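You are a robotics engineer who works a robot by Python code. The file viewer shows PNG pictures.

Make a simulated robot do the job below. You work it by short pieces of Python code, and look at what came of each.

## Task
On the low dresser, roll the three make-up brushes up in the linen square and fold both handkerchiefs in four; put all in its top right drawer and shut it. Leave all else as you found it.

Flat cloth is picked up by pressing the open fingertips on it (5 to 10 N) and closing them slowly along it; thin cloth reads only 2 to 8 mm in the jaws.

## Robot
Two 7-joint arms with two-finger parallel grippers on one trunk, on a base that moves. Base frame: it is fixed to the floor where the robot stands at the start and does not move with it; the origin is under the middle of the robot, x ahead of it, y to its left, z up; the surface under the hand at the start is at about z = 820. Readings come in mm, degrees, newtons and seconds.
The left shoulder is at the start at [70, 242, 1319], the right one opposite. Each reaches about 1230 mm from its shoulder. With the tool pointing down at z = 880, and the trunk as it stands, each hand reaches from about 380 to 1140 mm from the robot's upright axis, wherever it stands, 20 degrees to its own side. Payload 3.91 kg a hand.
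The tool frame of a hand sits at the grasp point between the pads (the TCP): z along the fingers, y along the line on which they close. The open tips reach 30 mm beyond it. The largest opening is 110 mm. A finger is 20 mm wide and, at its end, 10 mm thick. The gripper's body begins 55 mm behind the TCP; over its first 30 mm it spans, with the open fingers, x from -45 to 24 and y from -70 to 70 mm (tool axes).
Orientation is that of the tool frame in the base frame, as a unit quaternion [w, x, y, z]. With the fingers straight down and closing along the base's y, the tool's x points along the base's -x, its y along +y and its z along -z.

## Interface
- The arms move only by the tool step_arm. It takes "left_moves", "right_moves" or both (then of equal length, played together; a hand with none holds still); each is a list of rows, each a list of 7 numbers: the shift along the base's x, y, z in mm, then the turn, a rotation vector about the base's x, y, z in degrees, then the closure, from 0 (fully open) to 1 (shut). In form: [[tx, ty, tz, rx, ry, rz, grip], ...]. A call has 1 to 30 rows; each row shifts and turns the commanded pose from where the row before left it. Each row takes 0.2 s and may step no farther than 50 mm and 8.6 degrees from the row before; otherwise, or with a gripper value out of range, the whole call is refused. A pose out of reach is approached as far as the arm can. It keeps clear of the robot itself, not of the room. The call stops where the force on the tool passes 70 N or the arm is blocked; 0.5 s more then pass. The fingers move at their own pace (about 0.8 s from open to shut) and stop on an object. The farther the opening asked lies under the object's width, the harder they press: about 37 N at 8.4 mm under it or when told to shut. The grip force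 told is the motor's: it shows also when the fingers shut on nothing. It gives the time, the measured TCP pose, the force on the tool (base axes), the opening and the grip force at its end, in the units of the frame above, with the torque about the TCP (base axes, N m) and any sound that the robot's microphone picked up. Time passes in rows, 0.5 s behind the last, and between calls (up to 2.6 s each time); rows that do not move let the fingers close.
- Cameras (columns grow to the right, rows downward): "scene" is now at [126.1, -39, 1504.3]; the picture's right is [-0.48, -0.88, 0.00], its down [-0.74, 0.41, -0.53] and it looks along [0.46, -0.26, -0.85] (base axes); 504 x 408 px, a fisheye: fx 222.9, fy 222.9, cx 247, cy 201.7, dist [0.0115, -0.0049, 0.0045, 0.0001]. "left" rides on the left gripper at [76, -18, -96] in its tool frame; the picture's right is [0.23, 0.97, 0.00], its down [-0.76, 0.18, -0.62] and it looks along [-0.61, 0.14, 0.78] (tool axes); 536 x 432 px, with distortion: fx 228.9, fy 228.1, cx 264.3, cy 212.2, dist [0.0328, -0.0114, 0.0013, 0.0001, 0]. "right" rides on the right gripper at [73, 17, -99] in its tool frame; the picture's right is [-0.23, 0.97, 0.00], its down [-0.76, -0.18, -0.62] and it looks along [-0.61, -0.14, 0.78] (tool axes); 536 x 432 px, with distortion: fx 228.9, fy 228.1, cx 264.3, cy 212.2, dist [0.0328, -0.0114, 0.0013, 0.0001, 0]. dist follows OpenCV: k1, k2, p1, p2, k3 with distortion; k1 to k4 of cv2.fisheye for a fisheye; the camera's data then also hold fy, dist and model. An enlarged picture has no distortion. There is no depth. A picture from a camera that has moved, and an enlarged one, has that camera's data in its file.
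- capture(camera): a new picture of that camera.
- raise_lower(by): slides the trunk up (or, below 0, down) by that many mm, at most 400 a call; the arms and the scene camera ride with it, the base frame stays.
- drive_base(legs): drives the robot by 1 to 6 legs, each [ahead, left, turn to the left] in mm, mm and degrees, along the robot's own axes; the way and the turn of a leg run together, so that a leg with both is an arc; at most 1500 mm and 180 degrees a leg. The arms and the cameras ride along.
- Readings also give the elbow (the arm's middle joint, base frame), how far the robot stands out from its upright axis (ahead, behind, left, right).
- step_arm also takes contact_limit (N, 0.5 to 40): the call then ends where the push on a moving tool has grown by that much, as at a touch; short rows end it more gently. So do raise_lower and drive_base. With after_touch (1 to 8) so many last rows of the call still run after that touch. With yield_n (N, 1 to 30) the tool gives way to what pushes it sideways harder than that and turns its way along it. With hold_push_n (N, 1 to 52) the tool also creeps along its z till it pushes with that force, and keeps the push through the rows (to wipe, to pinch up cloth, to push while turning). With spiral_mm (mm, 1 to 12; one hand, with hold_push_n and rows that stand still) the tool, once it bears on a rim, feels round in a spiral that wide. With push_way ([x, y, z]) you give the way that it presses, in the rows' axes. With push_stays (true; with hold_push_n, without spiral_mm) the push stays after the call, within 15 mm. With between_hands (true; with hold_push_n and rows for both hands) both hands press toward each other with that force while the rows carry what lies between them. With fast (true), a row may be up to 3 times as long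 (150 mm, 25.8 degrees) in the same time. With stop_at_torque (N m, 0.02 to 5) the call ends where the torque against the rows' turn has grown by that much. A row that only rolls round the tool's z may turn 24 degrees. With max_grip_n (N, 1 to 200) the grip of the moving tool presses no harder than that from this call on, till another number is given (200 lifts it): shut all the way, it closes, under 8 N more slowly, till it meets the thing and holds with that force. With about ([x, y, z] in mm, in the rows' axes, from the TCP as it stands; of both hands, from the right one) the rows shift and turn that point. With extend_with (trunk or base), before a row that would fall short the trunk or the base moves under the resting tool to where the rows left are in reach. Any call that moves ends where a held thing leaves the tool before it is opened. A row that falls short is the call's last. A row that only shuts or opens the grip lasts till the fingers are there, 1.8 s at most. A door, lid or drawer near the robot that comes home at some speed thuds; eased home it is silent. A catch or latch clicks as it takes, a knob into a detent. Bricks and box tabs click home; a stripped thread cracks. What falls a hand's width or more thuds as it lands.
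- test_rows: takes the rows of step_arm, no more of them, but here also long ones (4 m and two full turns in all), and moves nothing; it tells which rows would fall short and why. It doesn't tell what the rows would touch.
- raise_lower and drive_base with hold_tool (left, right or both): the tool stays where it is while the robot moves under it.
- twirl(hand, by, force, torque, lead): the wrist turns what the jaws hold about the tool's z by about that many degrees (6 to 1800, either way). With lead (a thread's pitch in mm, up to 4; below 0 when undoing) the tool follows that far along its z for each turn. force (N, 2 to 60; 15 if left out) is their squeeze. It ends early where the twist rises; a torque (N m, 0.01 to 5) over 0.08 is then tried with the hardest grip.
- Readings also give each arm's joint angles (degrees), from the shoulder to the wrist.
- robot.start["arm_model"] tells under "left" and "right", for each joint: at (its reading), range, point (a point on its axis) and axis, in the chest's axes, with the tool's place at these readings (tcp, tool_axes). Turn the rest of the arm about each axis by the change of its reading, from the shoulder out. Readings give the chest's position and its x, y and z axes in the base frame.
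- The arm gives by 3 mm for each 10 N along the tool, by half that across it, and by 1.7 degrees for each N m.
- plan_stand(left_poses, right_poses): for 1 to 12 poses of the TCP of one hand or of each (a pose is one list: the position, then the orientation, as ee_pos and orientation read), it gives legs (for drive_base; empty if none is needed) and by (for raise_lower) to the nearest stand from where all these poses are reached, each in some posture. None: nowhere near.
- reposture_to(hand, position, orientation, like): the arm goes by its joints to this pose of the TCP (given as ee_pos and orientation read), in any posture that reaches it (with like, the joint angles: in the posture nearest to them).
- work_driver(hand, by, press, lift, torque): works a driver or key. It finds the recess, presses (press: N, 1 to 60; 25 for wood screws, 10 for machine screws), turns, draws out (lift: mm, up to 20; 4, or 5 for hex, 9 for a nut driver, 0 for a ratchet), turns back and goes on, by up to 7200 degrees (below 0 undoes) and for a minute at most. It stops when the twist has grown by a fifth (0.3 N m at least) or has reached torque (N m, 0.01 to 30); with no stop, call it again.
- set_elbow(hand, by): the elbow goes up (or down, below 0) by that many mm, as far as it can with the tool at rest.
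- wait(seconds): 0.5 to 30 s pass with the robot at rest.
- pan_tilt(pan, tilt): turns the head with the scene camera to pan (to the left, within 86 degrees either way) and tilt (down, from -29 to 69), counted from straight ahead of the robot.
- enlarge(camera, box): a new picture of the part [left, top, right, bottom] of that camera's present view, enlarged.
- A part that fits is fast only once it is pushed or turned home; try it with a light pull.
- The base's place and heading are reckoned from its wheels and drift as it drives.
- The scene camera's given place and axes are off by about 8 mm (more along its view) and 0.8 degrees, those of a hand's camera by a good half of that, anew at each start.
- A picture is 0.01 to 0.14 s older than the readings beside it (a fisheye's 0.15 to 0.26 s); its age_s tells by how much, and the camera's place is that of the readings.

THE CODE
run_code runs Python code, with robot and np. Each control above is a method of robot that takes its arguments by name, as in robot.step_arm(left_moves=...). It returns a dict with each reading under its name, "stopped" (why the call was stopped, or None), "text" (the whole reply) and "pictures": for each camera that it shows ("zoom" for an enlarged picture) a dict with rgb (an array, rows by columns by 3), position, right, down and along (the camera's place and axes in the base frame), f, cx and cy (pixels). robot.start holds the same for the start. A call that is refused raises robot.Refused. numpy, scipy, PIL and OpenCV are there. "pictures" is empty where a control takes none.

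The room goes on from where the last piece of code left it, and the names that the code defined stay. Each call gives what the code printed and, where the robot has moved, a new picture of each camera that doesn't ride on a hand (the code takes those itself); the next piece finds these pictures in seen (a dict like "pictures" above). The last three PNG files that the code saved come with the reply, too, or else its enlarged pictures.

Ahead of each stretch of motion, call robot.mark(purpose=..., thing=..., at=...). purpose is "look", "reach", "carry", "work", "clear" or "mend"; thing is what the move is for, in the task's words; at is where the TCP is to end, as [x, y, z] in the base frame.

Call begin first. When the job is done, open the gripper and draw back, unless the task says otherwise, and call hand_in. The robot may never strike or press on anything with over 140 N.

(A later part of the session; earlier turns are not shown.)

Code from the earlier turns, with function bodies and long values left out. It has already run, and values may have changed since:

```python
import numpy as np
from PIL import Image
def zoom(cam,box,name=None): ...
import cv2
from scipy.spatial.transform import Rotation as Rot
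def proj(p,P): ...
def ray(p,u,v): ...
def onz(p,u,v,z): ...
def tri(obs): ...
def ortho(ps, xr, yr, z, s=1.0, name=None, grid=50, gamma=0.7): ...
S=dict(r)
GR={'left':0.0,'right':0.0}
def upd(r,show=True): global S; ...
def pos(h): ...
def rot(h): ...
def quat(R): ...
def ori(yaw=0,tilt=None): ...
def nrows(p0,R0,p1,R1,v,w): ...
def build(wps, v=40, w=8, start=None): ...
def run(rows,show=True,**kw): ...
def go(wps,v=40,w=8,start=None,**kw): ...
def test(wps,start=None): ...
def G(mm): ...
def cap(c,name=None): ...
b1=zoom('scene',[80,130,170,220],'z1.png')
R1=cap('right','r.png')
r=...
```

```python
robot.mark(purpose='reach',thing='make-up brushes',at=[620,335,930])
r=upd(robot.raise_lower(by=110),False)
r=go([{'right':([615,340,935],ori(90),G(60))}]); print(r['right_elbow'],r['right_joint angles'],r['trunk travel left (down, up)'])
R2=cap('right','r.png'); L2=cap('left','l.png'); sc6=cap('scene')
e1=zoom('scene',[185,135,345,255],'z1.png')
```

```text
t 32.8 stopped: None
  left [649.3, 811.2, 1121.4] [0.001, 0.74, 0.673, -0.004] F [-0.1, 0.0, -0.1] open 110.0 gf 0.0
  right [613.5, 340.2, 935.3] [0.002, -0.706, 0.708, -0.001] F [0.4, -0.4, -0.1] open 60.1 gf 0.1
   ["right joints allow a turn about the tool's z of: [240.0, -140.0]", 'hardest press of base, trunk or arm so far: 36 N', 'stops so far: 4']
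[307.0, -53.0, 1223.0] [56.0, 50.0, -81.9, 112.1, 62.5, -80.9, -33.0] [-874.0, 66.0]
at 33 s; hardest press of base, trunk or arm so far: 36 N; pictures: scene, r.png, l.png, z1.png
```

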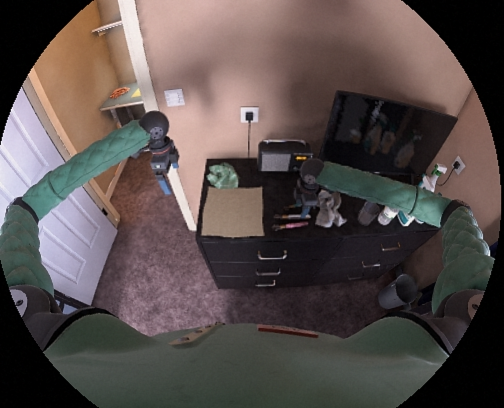

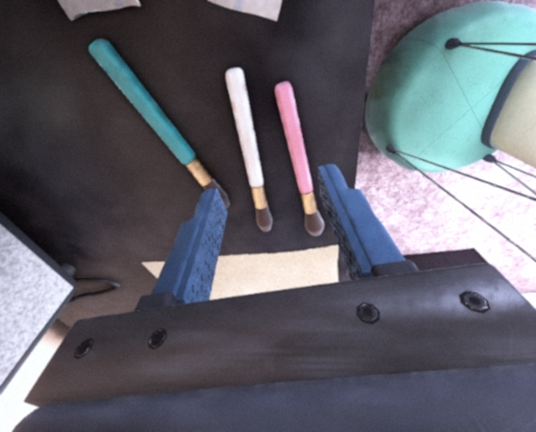

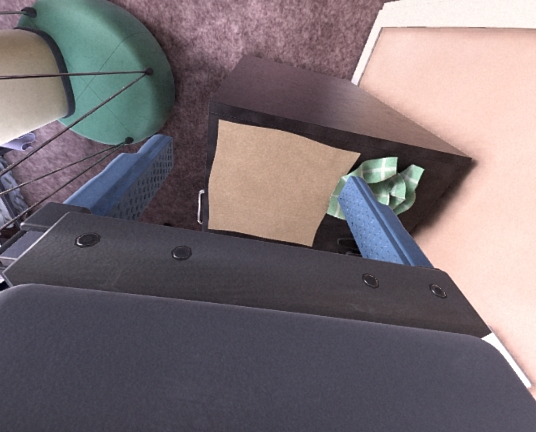

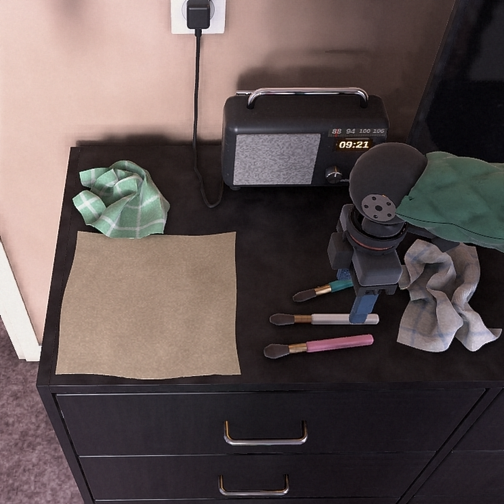

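```python
print('FR',tri([(R2,141,262),(e1,236,232)]),'NR',tri([(R2,338,245),(e1,241,374)]))
print('NL',tri([(L2,218,121),(e1,56,373)]),'FL',tri([(L2,360,153),(e1,77,232)]),'FR',tri([(L2,313,247),(e1,236,232),(R2,141,262)]))
print('old',tri([(b1,431,231),(e1,236,232)]),tri([(b1,331,424),(e1,241,374)]))
o1=ortho([R2],(540,860),(200,520),828,s=2,name='o1.png');o2=ortho([sc6,e1],(520,1060),(30,800),822,s=1.3,name='o2.png');o3=ortho([L2],(540,1060),(420,780),822,s=1.3,name='o3.png')
```

```text
FR (array([804.49945198, 458.99547166, 841.47811293]), [1.6954277399233486, 1.6954277399232696]) NR (array([554.92330869, 489.65931002, 835.32478968]), [2.9316633959167064, 2.9316633959164764])
NL (array([581.27744206, 749.59146502, 820.98105118]), [8.75269320738015, 8.752693207379961]) FL (array([851.2587955 , 721.31102471, 803.54796066]), [8.972686021653479, 8.972686021653464]) FR (array([818.17782694, 467.06197441, 824.18666751]), [8.978213536997762, 10.783252701420968, 7.398602353914361])
old (array([838.89272539, 451.76811216, 803.04544537]), [2.7529839258841635, 2.7529839258842466]) (array([572.19415171, 483.41540187, 803.42419271]), [2.8163170160585937, 2.816317016058727])
at 33 s; hardest press of base, trunk or arm so far: 36 N; pictures: o1.png, o2.png, o3.png
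```

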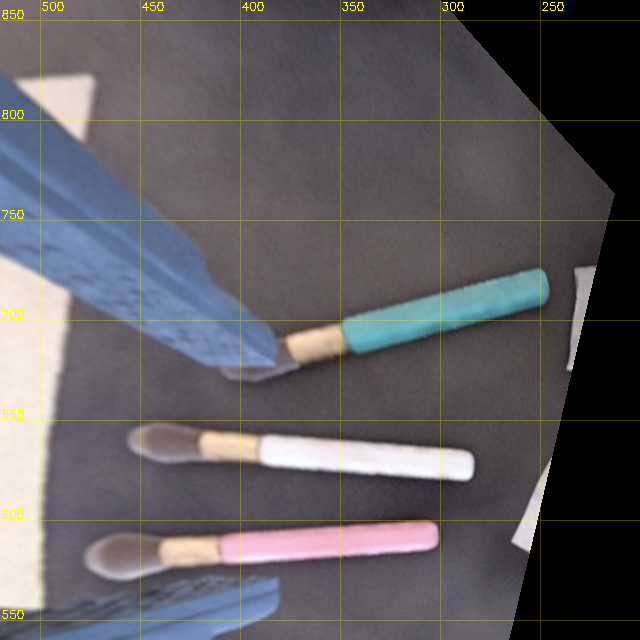

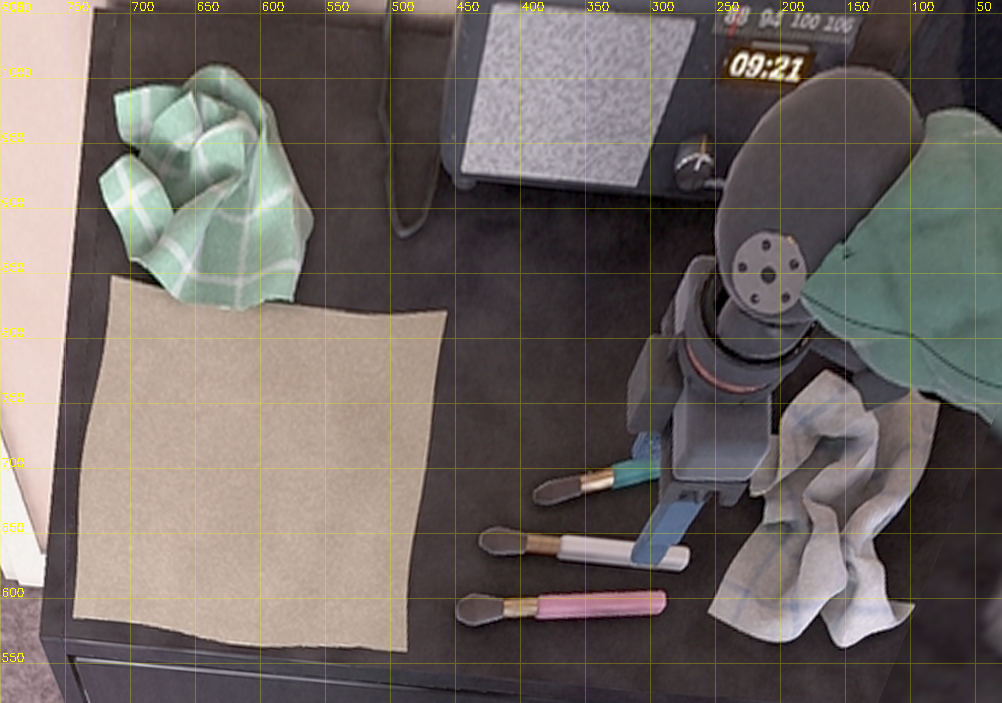

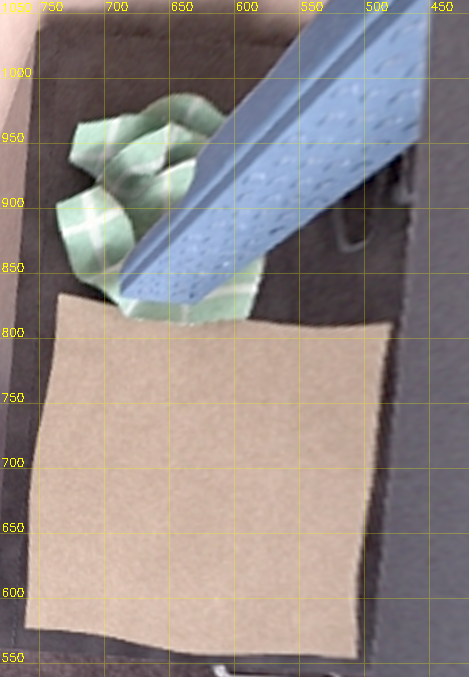

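```python
robot.mark(purpose='reach',thing='make-up brushes',at=[611,368,852])
r=go([{'right':([612,368,872],ori(89),G(78))}],v=30)
R3=cap('right','r.png')
ortho([R3],(540,760),(240,520),828,s=2,name='o1.png');
print(robot.wait(seconds=0.5)['right_force'] if False else '')
```

```text
t 34.5 stopped: None
  left [649.3, 811.7, 1121.3] [0.001, 0.74, 0.673, -0.004] F [0.0, 0.0, 0.1] open 110.0 gf 0.0
  right [612.2, 368.4, 872.2] [0.001, -0.702, 0.712, 0.001] F [-0.1, -0.8, -0.1] open 78.0 gf 0.0
   ["right joints allow a turn about the tool's z of: [260.0, -150.0]", 'hardest press of base, trunk or arm so far: 36 N', 'stops so far: 4']
at 35 s; hardest press of base, trunk or arm so far: 36 N; pictures: scene, r.png, o1.png
```

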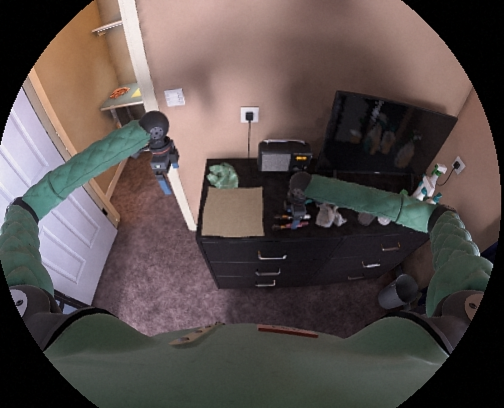

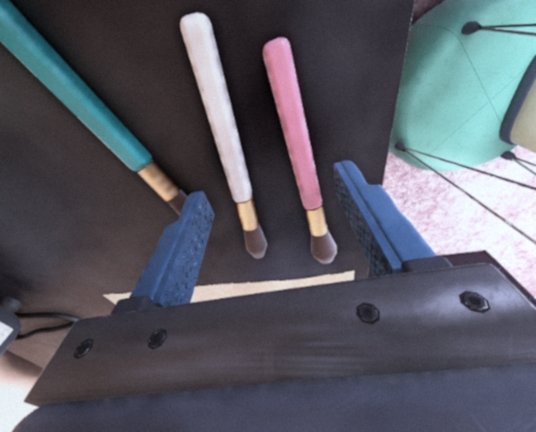

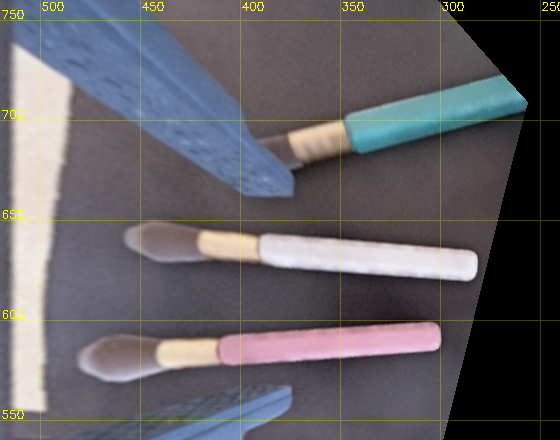

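```python
def touch(hs,dz=-30,step=3,lim=4,g=None):
    n=int(np.ceil(abs(dz)/step))
    return run({h:[[0,0,-step,0,0,0,GR[h] if g is None else g]]*n for h in hs},contact_limit=lim)
r=touch(['right'],-30,3,4)
print(r['text'])
```

```text
t 36.9 stopped: stopped in row 10 (right hand): the force on the tool changed by as much as was asked; the commanded pose now lies on the row's line, as far along as the tool got
  left [649.4, 811.5, 1121.2] [0.001, 0.74, 0.673, -0.004] F [0.1, 0.1, 0.1] open 110.0 gf 0.1
  right [612.4, 368.6, 850.1] [0.001, -0.702, 0.712, 0.001] F [-0.8, 0.1, 1.5] open 77.6 gf 0.1
   ["right joints allow a turn about the tool's z of: [260.0, -150.0]", 'hardest press of base, trunk or arm so far: 36 N', 'stops so far: 4', "stopped in row 10 (right hand): the force on the tool changed by as much as was asked; the commanded pose now lies on the row's line, as far along as the tool got"]
t: 36.9
left_ee_pos: [649.4, 811.5, 1121.2]
left_orientation: [0.001, 0.74, 0.673, -0.004]
left_force: [0.1, 0.1, 0.1]
left_wrist_torque: [-0.02, 0.02, -0.01]
left_opening: 110.0
left_gripper_force: 0.1
left_joint angles: [56.6, 56.4, -63.4, 122.0, 73.7, -97.0, -29.5]
left_elbow: [404.0, 1252.0, 1263.0]
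right_ee_pos: [612.4, 368.6, 850.1]
right_orientation: [0.001, -0.702, 0.712, 0.001]
right_force: [-0.8, 0.1, 1.5]
right_wrist_torque: [0.06, -0.02, -0.03]
right_opening: 77.6
right_gripper_force: 0.1
right_joint angles: [51.9, 45.2, -84.7, 105.9, 57.5, -76.3, -31.5]
right_elbow: [319.0, -21.0, 1180.0]
right joints allow a turn about the tool's z of: [260.0, -150.0]
trunk travel left (down, up): [-874.0, 66.0]
robot x, y, heading: [-12.4, 613.7, -5.4]
stands out: [710.0, 270.0, 770.0, 680.0]
chest position: [-0.2, 614.9, 1428.0]
chest axes: [[0.9951, -0.0987, -0.0085], [0.0987, 0.9951, -0.0006], [0.0085, -0.0002, 1.0]]
head pan, tilt: [-0.1, 52.1]
hardest press of base, trunk or arm so far: 36 N
stops so far: 4
stopped in row 10 (right hand): the force on the tool changed by as much as was asked; the commanded pose now lies on the row's line, as far along as the tool got
at 37 s; hardest press of base, trunk or arm so far: 36 N; pictures: scene
```

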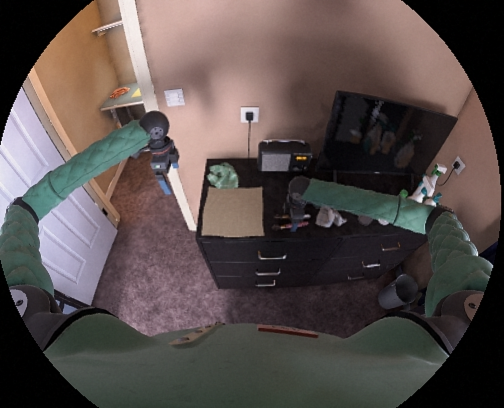

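```python
ZT=850.0
r=go([{'right':(pos('right')+[0,0,1.5],None,G(66))},{'right':(None,None,G(24)),'n':7},{'right':(None,None,G(24)),'n':2}],max_grip_n=12)
R4=cap('right','r.png')
```

```text
t 41.3 stopped: None
  left [649.2, 811.6, 1121.5] [0.001, 0.74, 0.673, -0.004] F [0.0, 0.2, 0.0] open 110.0 gf 0.0
  right [612.6, 368.0, 851.5] [-0.001, -0.702, 0.712, -0.001] F [-0.2, -0.3, -0.1] open 26.9 gf 8.5
   ["right joints allow a turn about the tool's z of: [260.0, -150.0]", 'hardest press of base, trunk or arm so far: 36 N', 'stops so far: 4']
at 41 s; hardest press of base, trunk or arm so far: 36 N; pictures: scene, r.png
```

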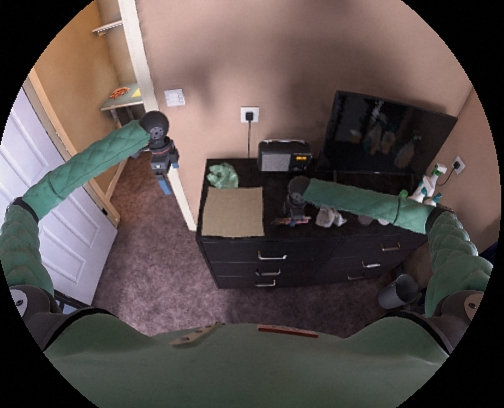

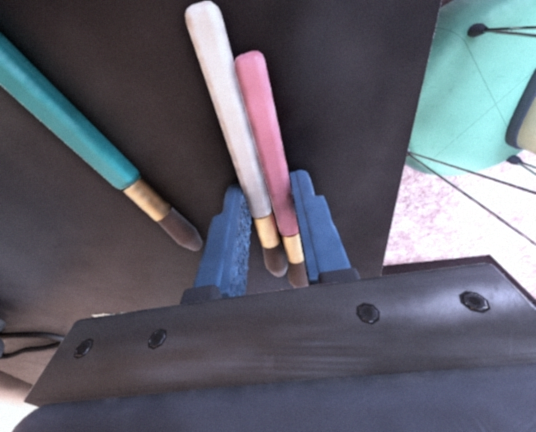

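```python
robot.mark(purpose='carry',thing='make-up brushes',at=[654,610,854])
r=go([{'right':([613,372,872],None,None),'v':12},{'right':([622,420,888],None,None),'v':28},{'right':([648,570,888],ori(85),None),'v':35},{'right':([654,610,868],None,None),'v':22},{'right':([654,610,854.5],None,None),'v':7}])
R5=cap('right','r.png')
ortho([R5],(540,860),(460,780),828,s=2,name='o1.png');
```

```text
t 45.2 stopped: None
  left [649.3, 812.0, 1121.3] [0.001, 0.74, 0.673, -0.004] F [0.1, 0.3, 0.0] open 110.0 gf 0.0
  right [654.1, 609.2, 854.6] [0.0, -0.675, 0.738, 0.0] F [0.1, -0.2, 0.0] open 26.9 gf 8.9
   ["right joints allow a turn about the tool's z of: [230.0, -160.0]", 'hardest press of base, trunk or arm so far: 36 N', 'stops so far: 4']
at 45 s; hardest press of base, trunk or arm so far: 36 N; pictures: scene, r.png, o1.png
```

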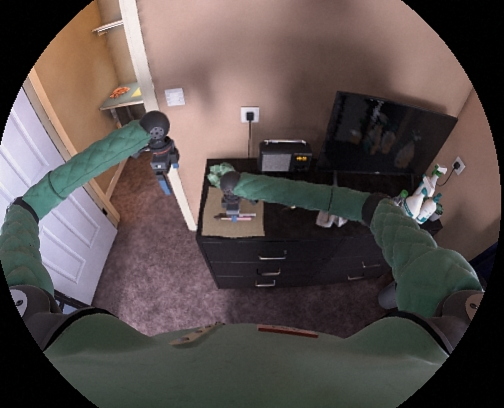

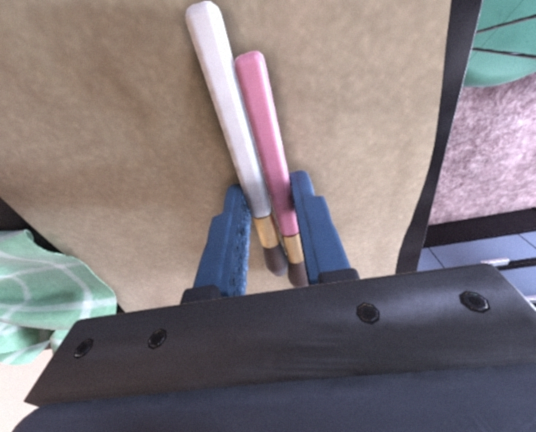

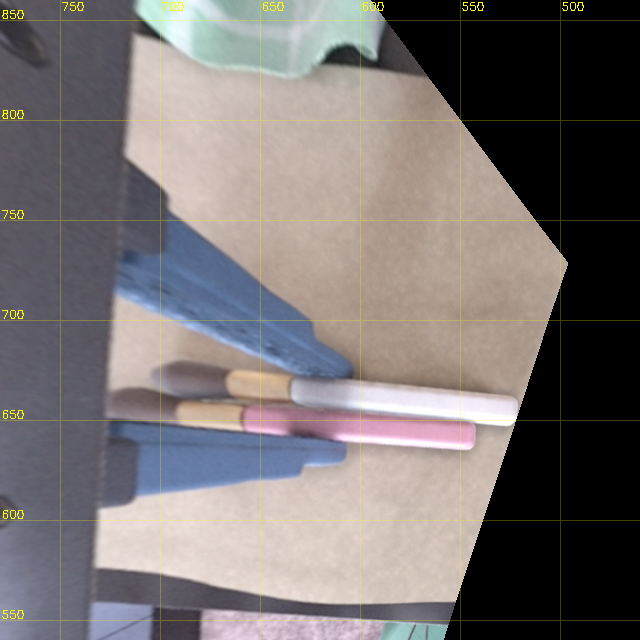

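```python
r=go([{'right':([654,610,853],None,None)},{'right':(None,None,G(40)),'n':3},{'right':(None,None,G(40)),'n':1}])
robot.mark(purpose='reach',thing='make-up brushes',at=[699,322,852])
r=go([{'right':([654,608,878],None,None),'v':14},{'right':([660,560,892],ori(88),None),'v':30},{'right':([695,350,892],ori(103),G(44)),'v':42},{'right':([699,322,872],None,None),'v':20}])
R6=cap('right','r.png')
ortho([R6],(620,780),(220,440),828,s=2.5,name='o1.png');
e2=zoom('scene',[195,175,275,245],'z1.png')
```

```text
t 46.3 stopped: None
  left [649.3, 812.1, 1121.3] [0.001, 0.74, 0.673, -0.004] F [0.0, 0.3, 0.0] open 110.0 gf 0.1
  right [654.1, 610.1, 852.6] [-0.002, -0.675, 0.738, 0.001] F [-0.2, -0.4, 0.1] open 39.8 gf 0.2
   ["right joints allow a turn about the tool's z of: [230.0, -160.0]", 'hardest press of base, trunk or arm so far: 36 N', 'stops so far: 4']
t 49.7 stopped: None
  left [649.2, 811.5, 1121.5] [0.001, 0.74, 0.673, -0.004] F [0.2, 0.1, 0.1] open 110.0 gf 0.0
  right [698.9, 323.0, 872.0] [-0.002, 0.783, -0.623, -0.002] F [0.0, -0.5, -0.4] open 42.9 gf 0.0
   ["right joints allow a turn about the tool's z of: [280.0, -120.0]", 'hardest press of base, trunk or arm so far: 36 N', 'stops so far: 4']
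at 50 s; hardest press of base, trunk or arm so far: 36 N; pictures: scene, r.png, o1.png, z1.png
```

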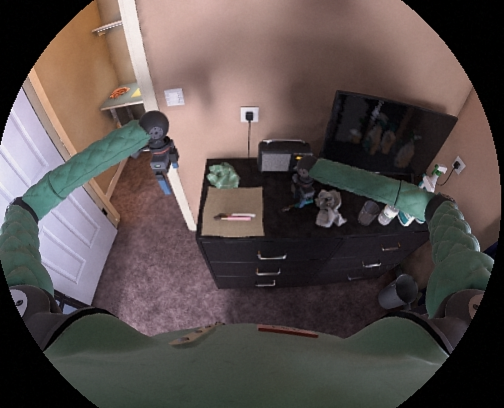

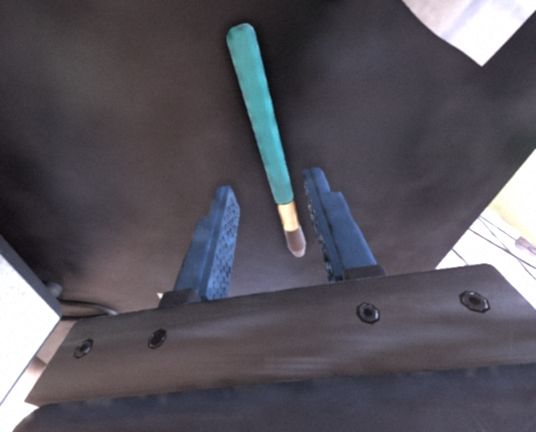

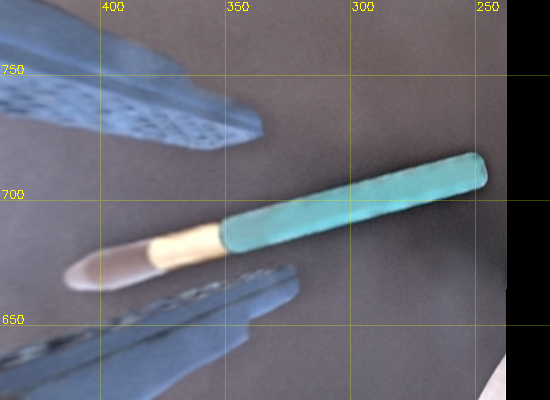

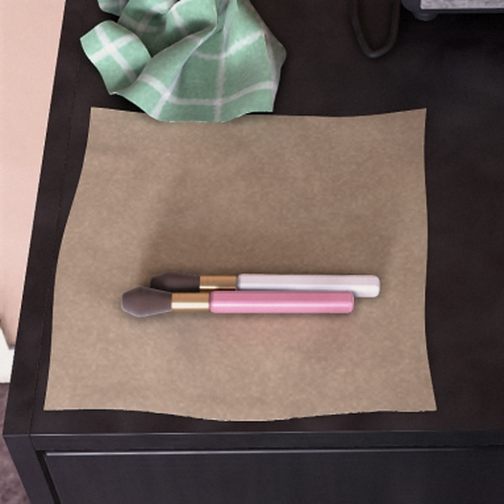

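```python
def tips(h,p,op=None):
    o=S[h+'_opening'] if op is None else op; R=rot(h); P=pos(h)
    pts=np.array([[x,s*(o/2+t),30] for s in(-1,1) for t in(0,10) for x in(10,-10)])
    return proj(p,P+R.apply(pts))
def draw(p,uv,name,k=2,box=None):
    im=cv2.resize((255*(p['rgb']/255.)**0.7).astype(np.uint8),None,fx=k,fy=k,interpolation=cv2.INTER_CUBIC)
    for u,v in np.atleast_2d(uv):
        if np.isfinite(u): cv2.circle(im,(int(round((u+.5)*k-.5)),int(round((v+.5)*k-.5))),2,(255,0,0),-1)
    if box: im=im[box[1]*k:box[3]*k,box[0]*k:box[2]*k]
    Image.fromarray(im).save(name)
draw(R6,tips('right',R6),'a.png',4,(170,130,390,300))
ortho([R4],(620,780),(220,440),828,s=2.5,name='o1.png');ortho([R3],(620,780),(220,440),828,s=2.5,name='o2.png');
```

```text
at 50 s; hardest press of base, trunk or arm so far: 36 N; pictures: a.png, o1.png, o2.png
```

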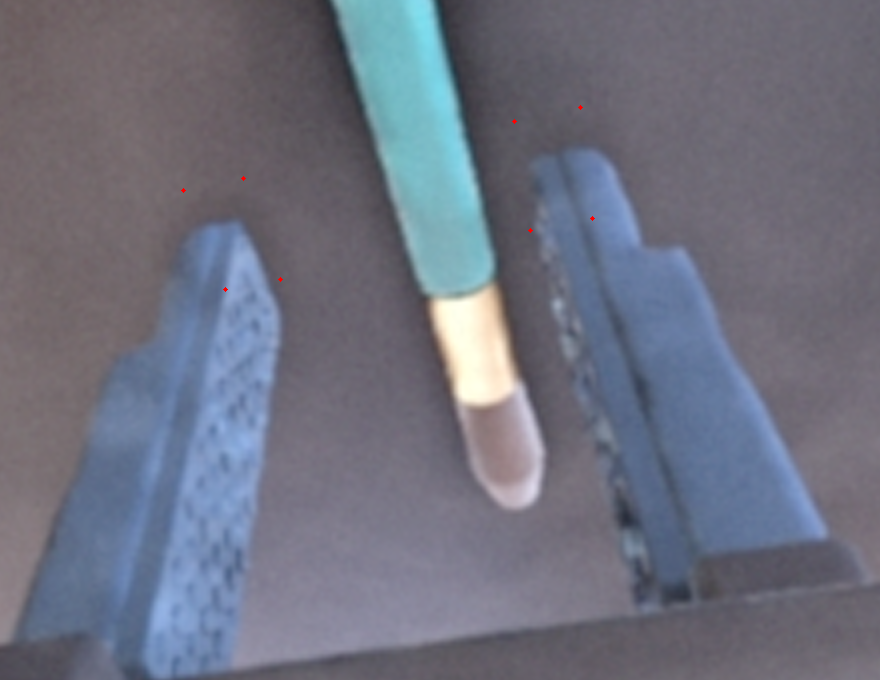

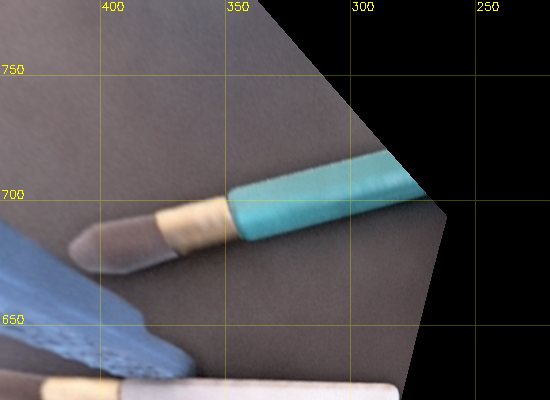

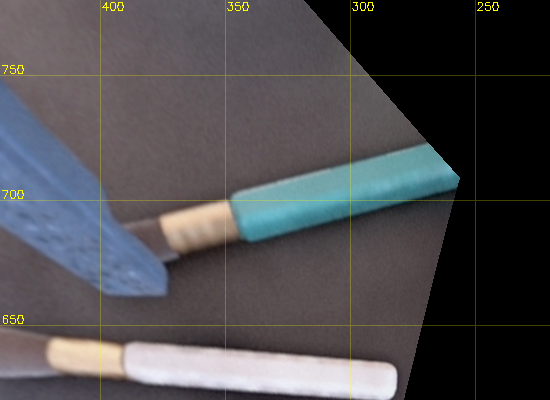

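```python
r=go([{'right':([695,322,851.5],None,None),'v':8},{'right':(None,None,G(10)),'n':4},{'right':(None,None,G(10)),'n':2}],max_grip_n=12)
if 11<r['right_opening']<17:
    robot.mark(purpose='carry',thing='make-up brushes',at=[619,606,853])
    r=go([{'right':([693,326,874],None,None),'v':12},{'right':([680,380,890],ori(98),None),'v':30},{'right':([628,570,890],ori(85),None),'v':38},{'right':([618,606,874],None,None),'v':20}])
R7=cap('right','r.png')
ortho([R7],(540,760),(480,780),829,s=2.5,name='o1.png');
```

```text
t 53.6 stopped: None
  left [649.2, 811.5, 1121.4] [0.001, 0.74, 0.673, -0.004] F [0.1, 0.1, 0.0] open 110.0 gf 0.1
  right [694.5, 322.1, 852.0] [0.0, 0.783, -0.623, -0.001] F [-0.6, -0.5, 0.0] open 12.5 gf 9.4
   ["right joints allow a turn about the tool's z of: [280.0, -120.0]", 'hardest press of base, trunk or arm so far: 36 N', 'stops so far: 4']
t 57.2 stopped: None
  left [649.3, 812.2, 1121.3] [0.001, 0.74, 0.673, -0.004] F [0.2, 0.0, 0.0] open 110.0 gf 0.1
  right [618.0, 606.1, 873.8] [0.002, -0.677, 0.736, 0.001] F [-0.3, -0.3, -0.3] open 12.5 gf 9.6
   ["right joints allow a turn about the tool's z of: [230.0, -170.0]", 'hardest press of base, trunk or arm so far: 36 N', 'stops so far: 4']
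at 57 s; hardest press of base, trunk or arm so far: 36 N; pictures: scene, r.png, o1.png
```

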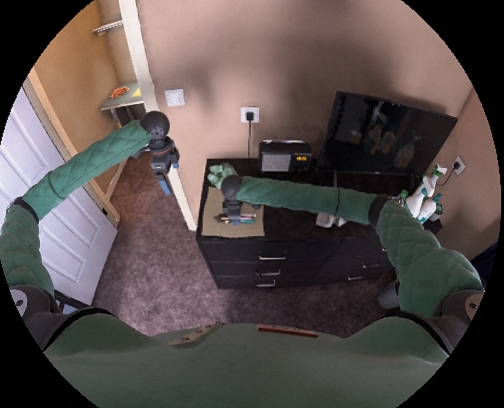

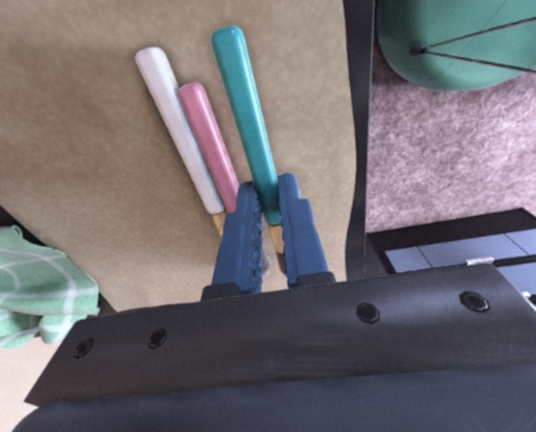

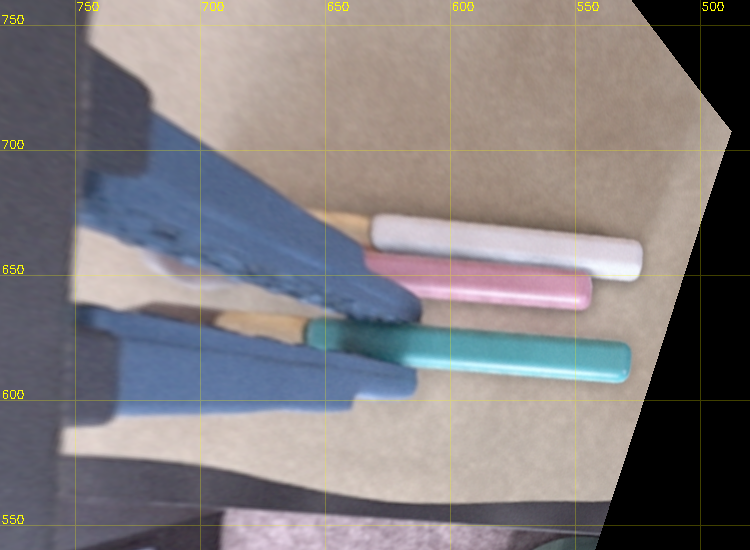

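```python
r=go([{'right':([618,604,853.5],None,None),'v':7},{'right':(None,None,G(21)),'n':3},{'right':(None,None,G(21)),'n':1}])
robot.mark(purpose='reach',thing='linen square',at=[574,555,880])
r=go([{'right':([617,604,878],None,None),'v':12,'left':([640,790,1080],None,G(90))},{'right':([585,555,900],None,G(30)),'left':([595,712,905],ori(-95),G(30)),'v':40}])
R8=cap('right','r.png'); L8=cap('left','l.png'); e3=zoom('scene',[195,175,275,245],'z1.png')
print(r['left_elbow'],r['right_elbow'],r['left_joint angles'],r['right_joint angles'])
```

```text
t 58.9 stopped: None
  left [649.3, 812.1, 1121.3] [0.001, 0.74, 0.673, -0.004] F [0.2, -0.1, 0.0] open 110.0 gf 0.1
  right [617.7, 602.9, 853.3] [0.0, -0.674, 0.739, 0.001] F [-0.3, -0.2, 0.1] open 21.4 gf 0.1
   ["right joints allow a turn about the tool's z of: [230.0, -170.0]", 'hardest press of base, trunk or arm so far: 36 N', 'stops so far: 4']
t 61.2 stopped: None
  left [594.8, 711.8, 905.1] [-0.002, 0.737, 0.676, 0.0] F [0.3, 0.3, -0.2] open 29.6 gf 0.0
  right [584.8, 555.7, 900.6] [0.0, -0.677, 0.736, 0.001] F [-0.3, -0.6, -0.1] open 29.6 gf 0.1
   ["left joints allow a turn about the tool's z of: [160.0, -230.0]", "right joints allow a turn about the tool's z of: [220.0, -170.0]", 'hardest press of base, trunk or arm so far: 36 N', 'stops so far: 4']
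[408.0, 1177.0, 1147.0] [397.0, 90.0, 1138.0] [44.6, 45.1, -74.3, 115.6, 54.1, -87.3, -22.5] [52.8, 30.2, -84.5, 109.2, 54.9, -87.4, -12.6]
at 61 s; hardest press of base, trunk or arm so far: 36 N; pictures: scene, r.png, l.png, z1.png
```

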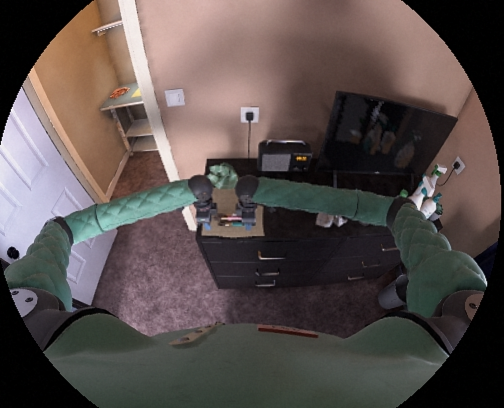

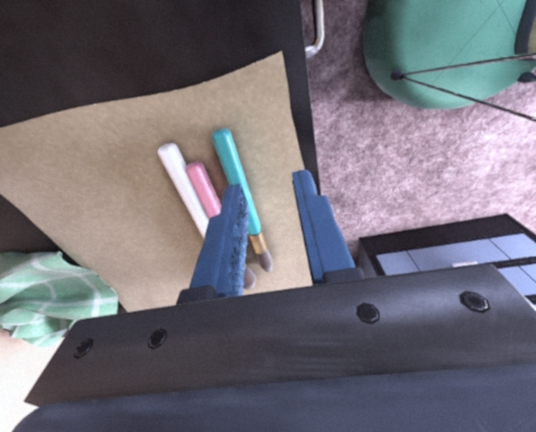

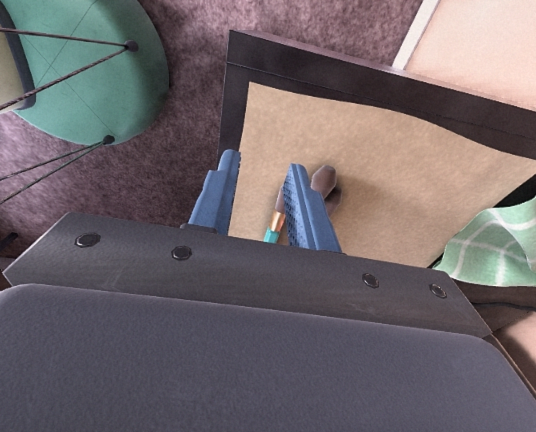

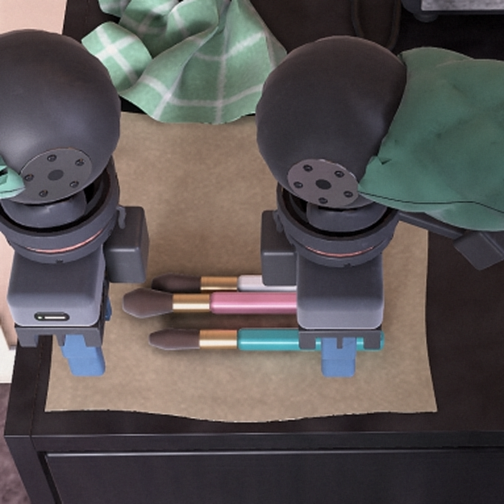

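```python
def crops(items,name,k=8,hw=14):
    tiles=[]
    for p,u,v in items:
        im=(255*(p['rgb']/255.)**0.7).astype(np.uint8)
        M=np.array([[k,0,(hw-u)*k],[0,k,(hw-v)*k]],float)
        t=cv2.warpAffine(im,M,(2*hw*k,2*hw*k),flags=cv2.INTER_CUBIC)
        c=hw*k; cv2.line(t,(c-5,c),(c+5,c),(255,0,0),1); cv2.line(t,(c,c-5),(c,c+5),(255,0,0),1)
        cv2.putText(t,str(len(tiles)),(2,14),0,0.5,(255,255,0),1); t[0]=255;t[:,0]=255
        tiles.append(t)
    while len(tiles)%5: tiles.append(np.zeros_like(tiles[0]))
    Image.fromarray(np.vstack([np.hstack(tiles[i:i+5]) for i in range(0,len(tiles),5)])).save(name)
it=[(R2,338,245),(R3,354,270),(R8,282,51),(R2,141,262),(R3,103,294),(L2,313,247),(L2,218,121),(L8,249,82),(L2,360,153),(e2,437,410),
    (e2,426,108),(e2,44,409),(e2,91,108),(R1,178,196),(R1,366,158),(R8,239,183),(R8,293,173),(L2,172,138),(L2,350,176),(L8,239,151),(L8,291,164),(e3,322,375),(e3,355,375),(e3,71,375),(e3,105,375)]
crops(it,'a.png')
```

```text
at 61 s; hardest press of base, trunk or arm so far: 36 N; pictures: a.png
```

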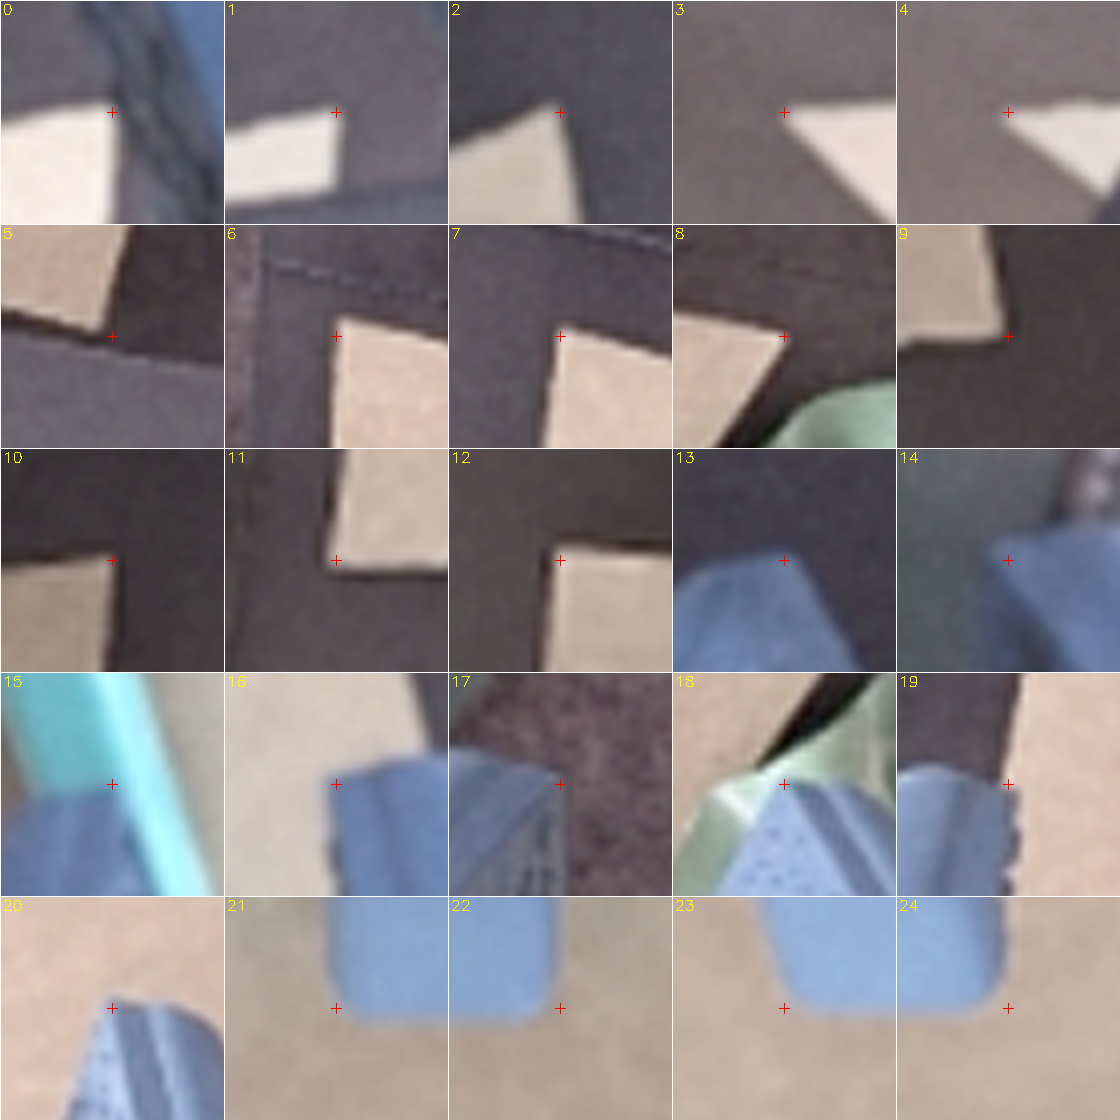

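```python
from scipy.optimize import least_squares
CAL={'left':np.zeros(6),'right':np.zeros(6),'scene':np.zeros(6)}
def corr(p,c):
    A=np.array([p['right'],p['down'],p['along']]).T
    A2=A@Rot.from_rotvec(np.radians(c[3:])).as_matrix()
    q=dict(p); q['position']=np.array(p['position'])+A@c[:3]; q['right'],q['down'],q['along']=A2.T; return q
Rq=lambda q:Rot.from_quat([q[1],q[2],q[3],q[0]])
st=[('right',R2,0,338.6,243.8),('right',R3,0,354.8,269.6),('right',R8,0,281.8,49.7),('scene',e2,0,436.8,410.2),
    ('right',R2,1,140.3,262),('right',R3,1,101.5,294),('left',L2,1,311.7,246.4),('scene',e2,1,426.5,107.3),
    ('left',L2,2,218.2,118.7),('left',L8,2,248.8,80.8),('scene',e2,2,43,410.2),('left',L2,3,360.4,152.7),('scene',e2,3,90.3,106.3)]
TR8=(pos('right'),rot('right'));TL8=(pos('left'),rot('left'))
TR1=(np.array([431.4,-256.5,856.5]),Rq([0,-0.031,1,0.003]));TL2=(np.array([649.3,811.2,1121.4]),Rq([0.001,0.74,0.673,-0.004]))
TR6=(np.array([698.9,323,872]),Rq([-0.002,0.783,-0.623,-0.002]))
fg=[('right',R1,TR1,-55,1,179.2,194.8),('right',R1,TR1,55,1,363.4,156.3),('right',R8,TR8,-14.8,1,239.7,183),('right',R8,TR8,14.8,1,291.3,171.8),
    ('right',R6,TR6,-21.45,-1,239.3,209.3),('right',R6,TR6,-21.45,1,229.3,185),('right',R6,TR6,21.45,1,302.5,169.3),
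    ('left',L2,TL2,-55,1,172.5,136.8),('left',L2,TL2,55,1,350,175.4),('left',L8,TL8,-14.8,1,240.2,151.3),('left',L8,TL8,14.8,1,290.5,162.6)]
def res(x):
    C={'left':x[:6],'right':x[6:12],'scene':x[12:18]}; X=np.c_[x[18:26].reshape(4,2),np.full(4,x[28])]; o=[]
    for c,p,i,u,v in st: o+=list((proj(corr(p,C[c]),X[i])-[u,v])/(0.7 if c!='scene' else 2))
    for c,p,T,y,s,u,v in fg: o+=list((proj(corr(p,C[c]),T[0]+T[1].apply([s*x[26],y,x[27]]))-[u,v])/1.0)
    o+=list((proj(corr(e3,C['scene']),TR8[0]+TR8[1].apply([0,24,29.5]))-[338,377])/3)
    o+=list((proj(corr(e3,C['scene']),TL8[0]+TL8[1].apply([0,-24,29.5]))-[87.5,376])/3)
    for c in('left','right'): o+=list(C[c][:3]/3)+list(C[c][3:]/0.4)
    o+=list(C['scene'][:3]/[5,5,9])+list(C['scene'][3:]/0.6)+[(x[26]-9.5)/1,(x[27]-29.5)/1,(x[28]-821.5)/0.7]
    return np.array(o)
x0=np.r_[np.zeros(18),555,503,815,477,577,760,833,735,9.5,29.5,821.5]
f=least_squares(res,x0); np.set_printoptions(precision=1,suppress=True,linewidth=160)
print(f.x); print(f.fun)
CAL={'left':f.x[:6],'right':f.x[6:12],'scene':f.x[12:18]}
```

```text
[  0.6  10.    2.4  -0.    0.2   0.   -1.4  -6.    5.5   0.3   0.    0.4  -1.1   0.7  -0.   -0.2  -0.4  -0.6 556.3 493.9 819.1 465.7 579.2 751.1 840.8 724.4
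   9.2  28.6 821.3]
[ 0.1 -0.2 -0.6  1.2  0.2 -0.4 -0.3  0.3  0.6 -0.7 -0.2  0.2  0.3 -0.3 -0.1 -0.5 -0.2 -0.5  0.1  0.3 -0.2  0.   0.3  0.2 -0.   0.5 -2.  -1.6 -2.1 -2.6  2.2
 -0.1 -0.6  0.8  1.1  0.3  2.1  1.2 -0.5  2.  -0.7 -0.3  0.1 -0.2  1.6  1.1 -1.2  0.   0.5 -0.6  0.3  0.3  0.2  3.3  0.8 -0.   0.5  0.1 -0.5 -2.   1.8  0.7
  0.   1.  -0.2  0.1 -0.  -0.3 -0.7 -1.  -0.3 -0.9 -0.3]
at 61 s; hardest press of base, trunk or arm so far: 36 N; pictures: none, as the robot has not moved
```

```python
def res2(x):
    o=res(x); o[-21:-18]*=0.45; o[-15:-12]*=0.45; return o
f=least_squares(res2,f.x); print(f.x); print(f.fun)
CAL={'left':f.x[:6],'right':f.x[6:12],'scene':f.x[12:18]}
def cap(c,name=None):
    p=corr(robot.capture(camera=c)['pictures'][c],CAL[c])
    if name: Image.fromarray((255*(p['rgb']/255.)**0.85).astype(np.uint8)).save(name)
    return p
def zoom(cam,box,name=None):
    p=corr(robot.enlarge(camera=cam,box=[int(b) for b in box])['pictures']['zoom'],CAL[cam])
    if name: Image.fromarray((255*(p['rgb']/255.)**0.85).astype(np.uint8)).save(name)
    return p
def zat(P,hw=35,name=None,cam='scene'):
    u,v=proj(cap(cam),np.array(P,float)); return zoom(cam,[u-hw,v-hw,u+hw,v+hw],name)
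a=ortho([corr(R8,CAL['right'])],(530,700),(460,790),821.5,s=3,name='o1.png',grid=20)
a=ortho([corr(L8,CAL['left'])],(530,700),(460,790),821.5,s=3,name='o2.png',grid=20)
a=ortho([corr(e3,CAL['scene'])],(530,700),(460,790),821.5,s=3,name='o3.png',grid=20)
```

```text
[  0.6  10.4   2.6   0.1   0.2   0.   -1.4  -6.5   6.    0.1   0.    0.4  -1.    0.8   0.7  -0.2  -0.5  -0.6 556.4 494.2 819.  466.  579.2 751.1 840.7 724.7
   9.1  28.7 821.2]
[ 0.1 -0.3 -0.7  1.3  0.2 -0.5 -0.4  0.3  0.6 -0.8 -0.2  0.3  0.3 -0.2 -0.1 -0.5 -0.2 -0.3  0.1  0.2 -0.1  0.   0.3  0.2 -0.1  0.5 -2.2 -1.5 -1.8 -2.6  2.2
 -0.  -0.5  0.8  0.9  0.1  2.   1.3 -0.4  2.1 -0.6 -0.5 -0.  -0.3  1.6  0.9 -1.2 -0.1  0.6 -0.6  0.3  0.2  0.1  1.6  0.4  0.2  0.5  0.1 -0.2 -1.   0.9  0.3
  0.   1.  -0.2  0.2  0.1 -0.3 -0.8 -1.  -0.4 -0.8 -0.4]
at 61 s; hardest press of base, trunk or arm so far: 36 N; pictures: o1.png, o2.png, o3.png
```

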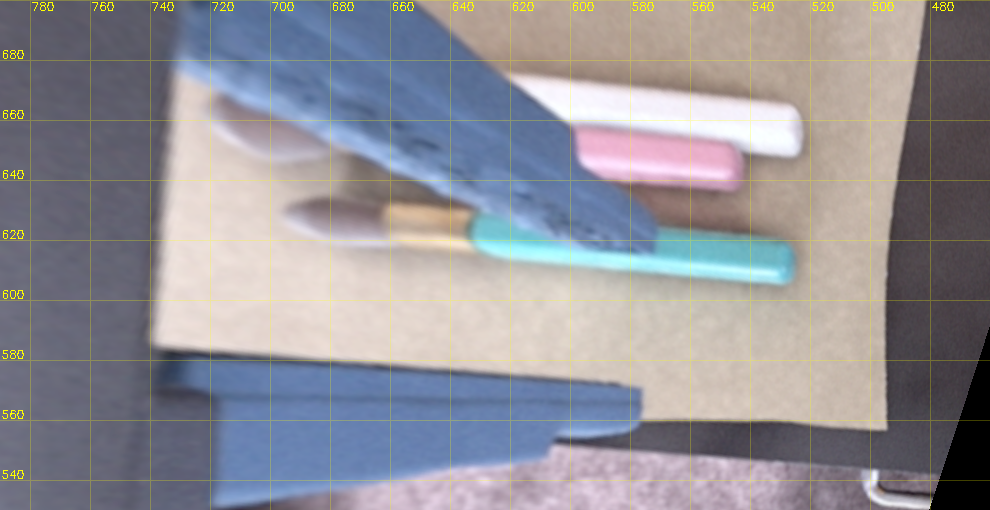

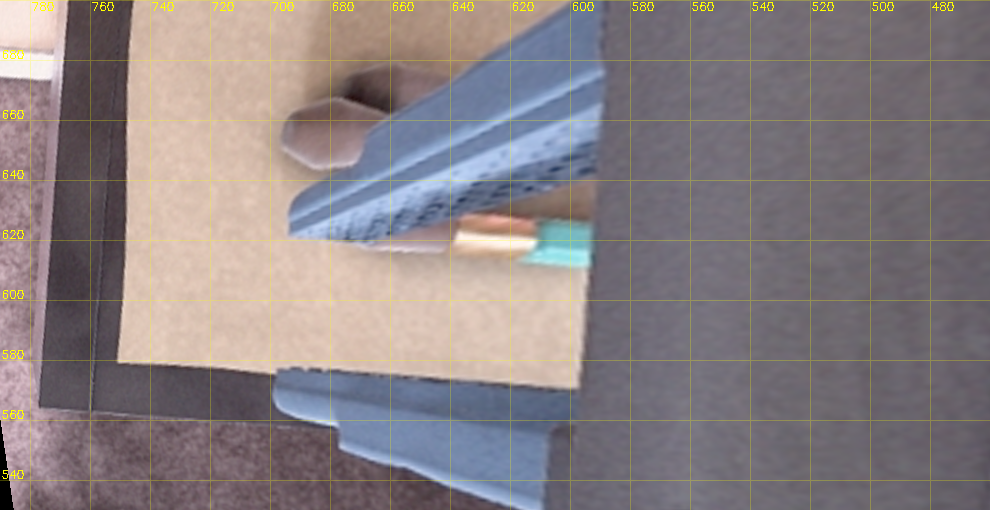

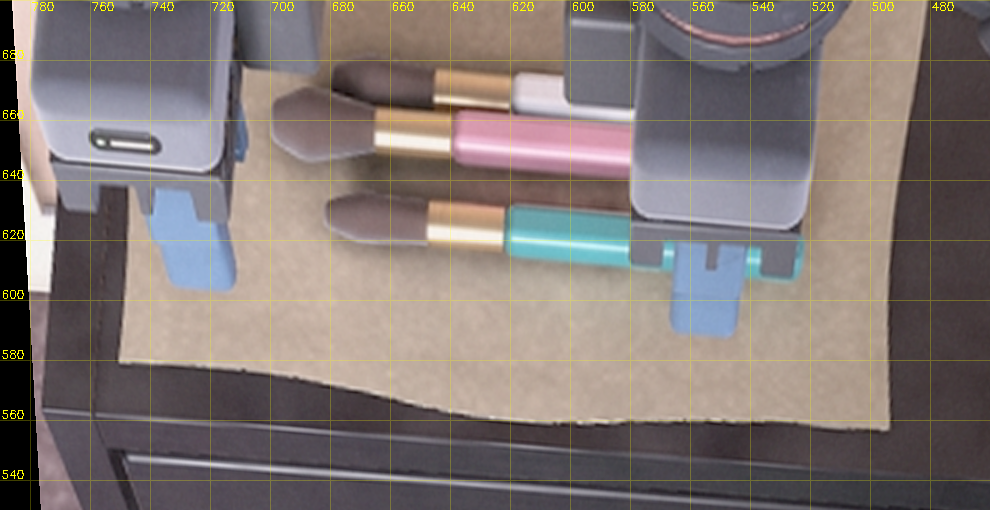

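```python
robot.mark(purpose='reach',thing='linen square',at=[581,548,851])
r=go([{'right':([581.5,548,862],ori(85),G(25)),'left':([596.5,697,862],ori(-95),G(25)),'v':16},{'right':([581.5,548,852.5],None,None),'left':([596.5,697,852.5],None,None),'v':5}],show=False)
robot.mark(purpose='work',thing='linen square',at=[581,548,851])
def pinch(hs,op0,f=7,n=8,grip=200,pre=4):
    gs=[G(op0)]*pre+list(np.linspace(G(op0),1,n+1)[1:])+[1,1]
    return run({h:[[0,0,0,0,0,0,float(g)] for g in gs] for h in hs},hold_push_n=f,max_grip_n=grip)
r=pinch(['left','right'],25)
R9=cap('right'); L9=cap('left'); zoom('right',[190,110,350,270],'r.png'); zoom('left',[190,90,350,250],'l.png'); e4=zoom('scene',[195,175,275,245],'z1.png')
```

```text
t 70.5 stopped: None
  left [597.0, 696.6, 851.2] [0.001, 0.736, 0.677, -0.001] F [0.2, -1.7, 7.7] open 1.6 gf 36.7
  right [581.5, 548.0, 851.2] [0.002, -0.674, 0.738, 0.0] F [-0.7, 1.3, 5.9] open 1.6 gf 36.8
   ["left joints allow a turn about the tool's z of: [160.0, -250.0]", "right joints allow a turn about the tool's z of: [240.0, -170.0]", 'hardest press of base, trunk or arm so far: 36 N', 'stops so far: 4']
at 71 s; hardest press of base, trunk or arm so far: 36 N; pictures: scene, r.png, l.png, z1.png
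```

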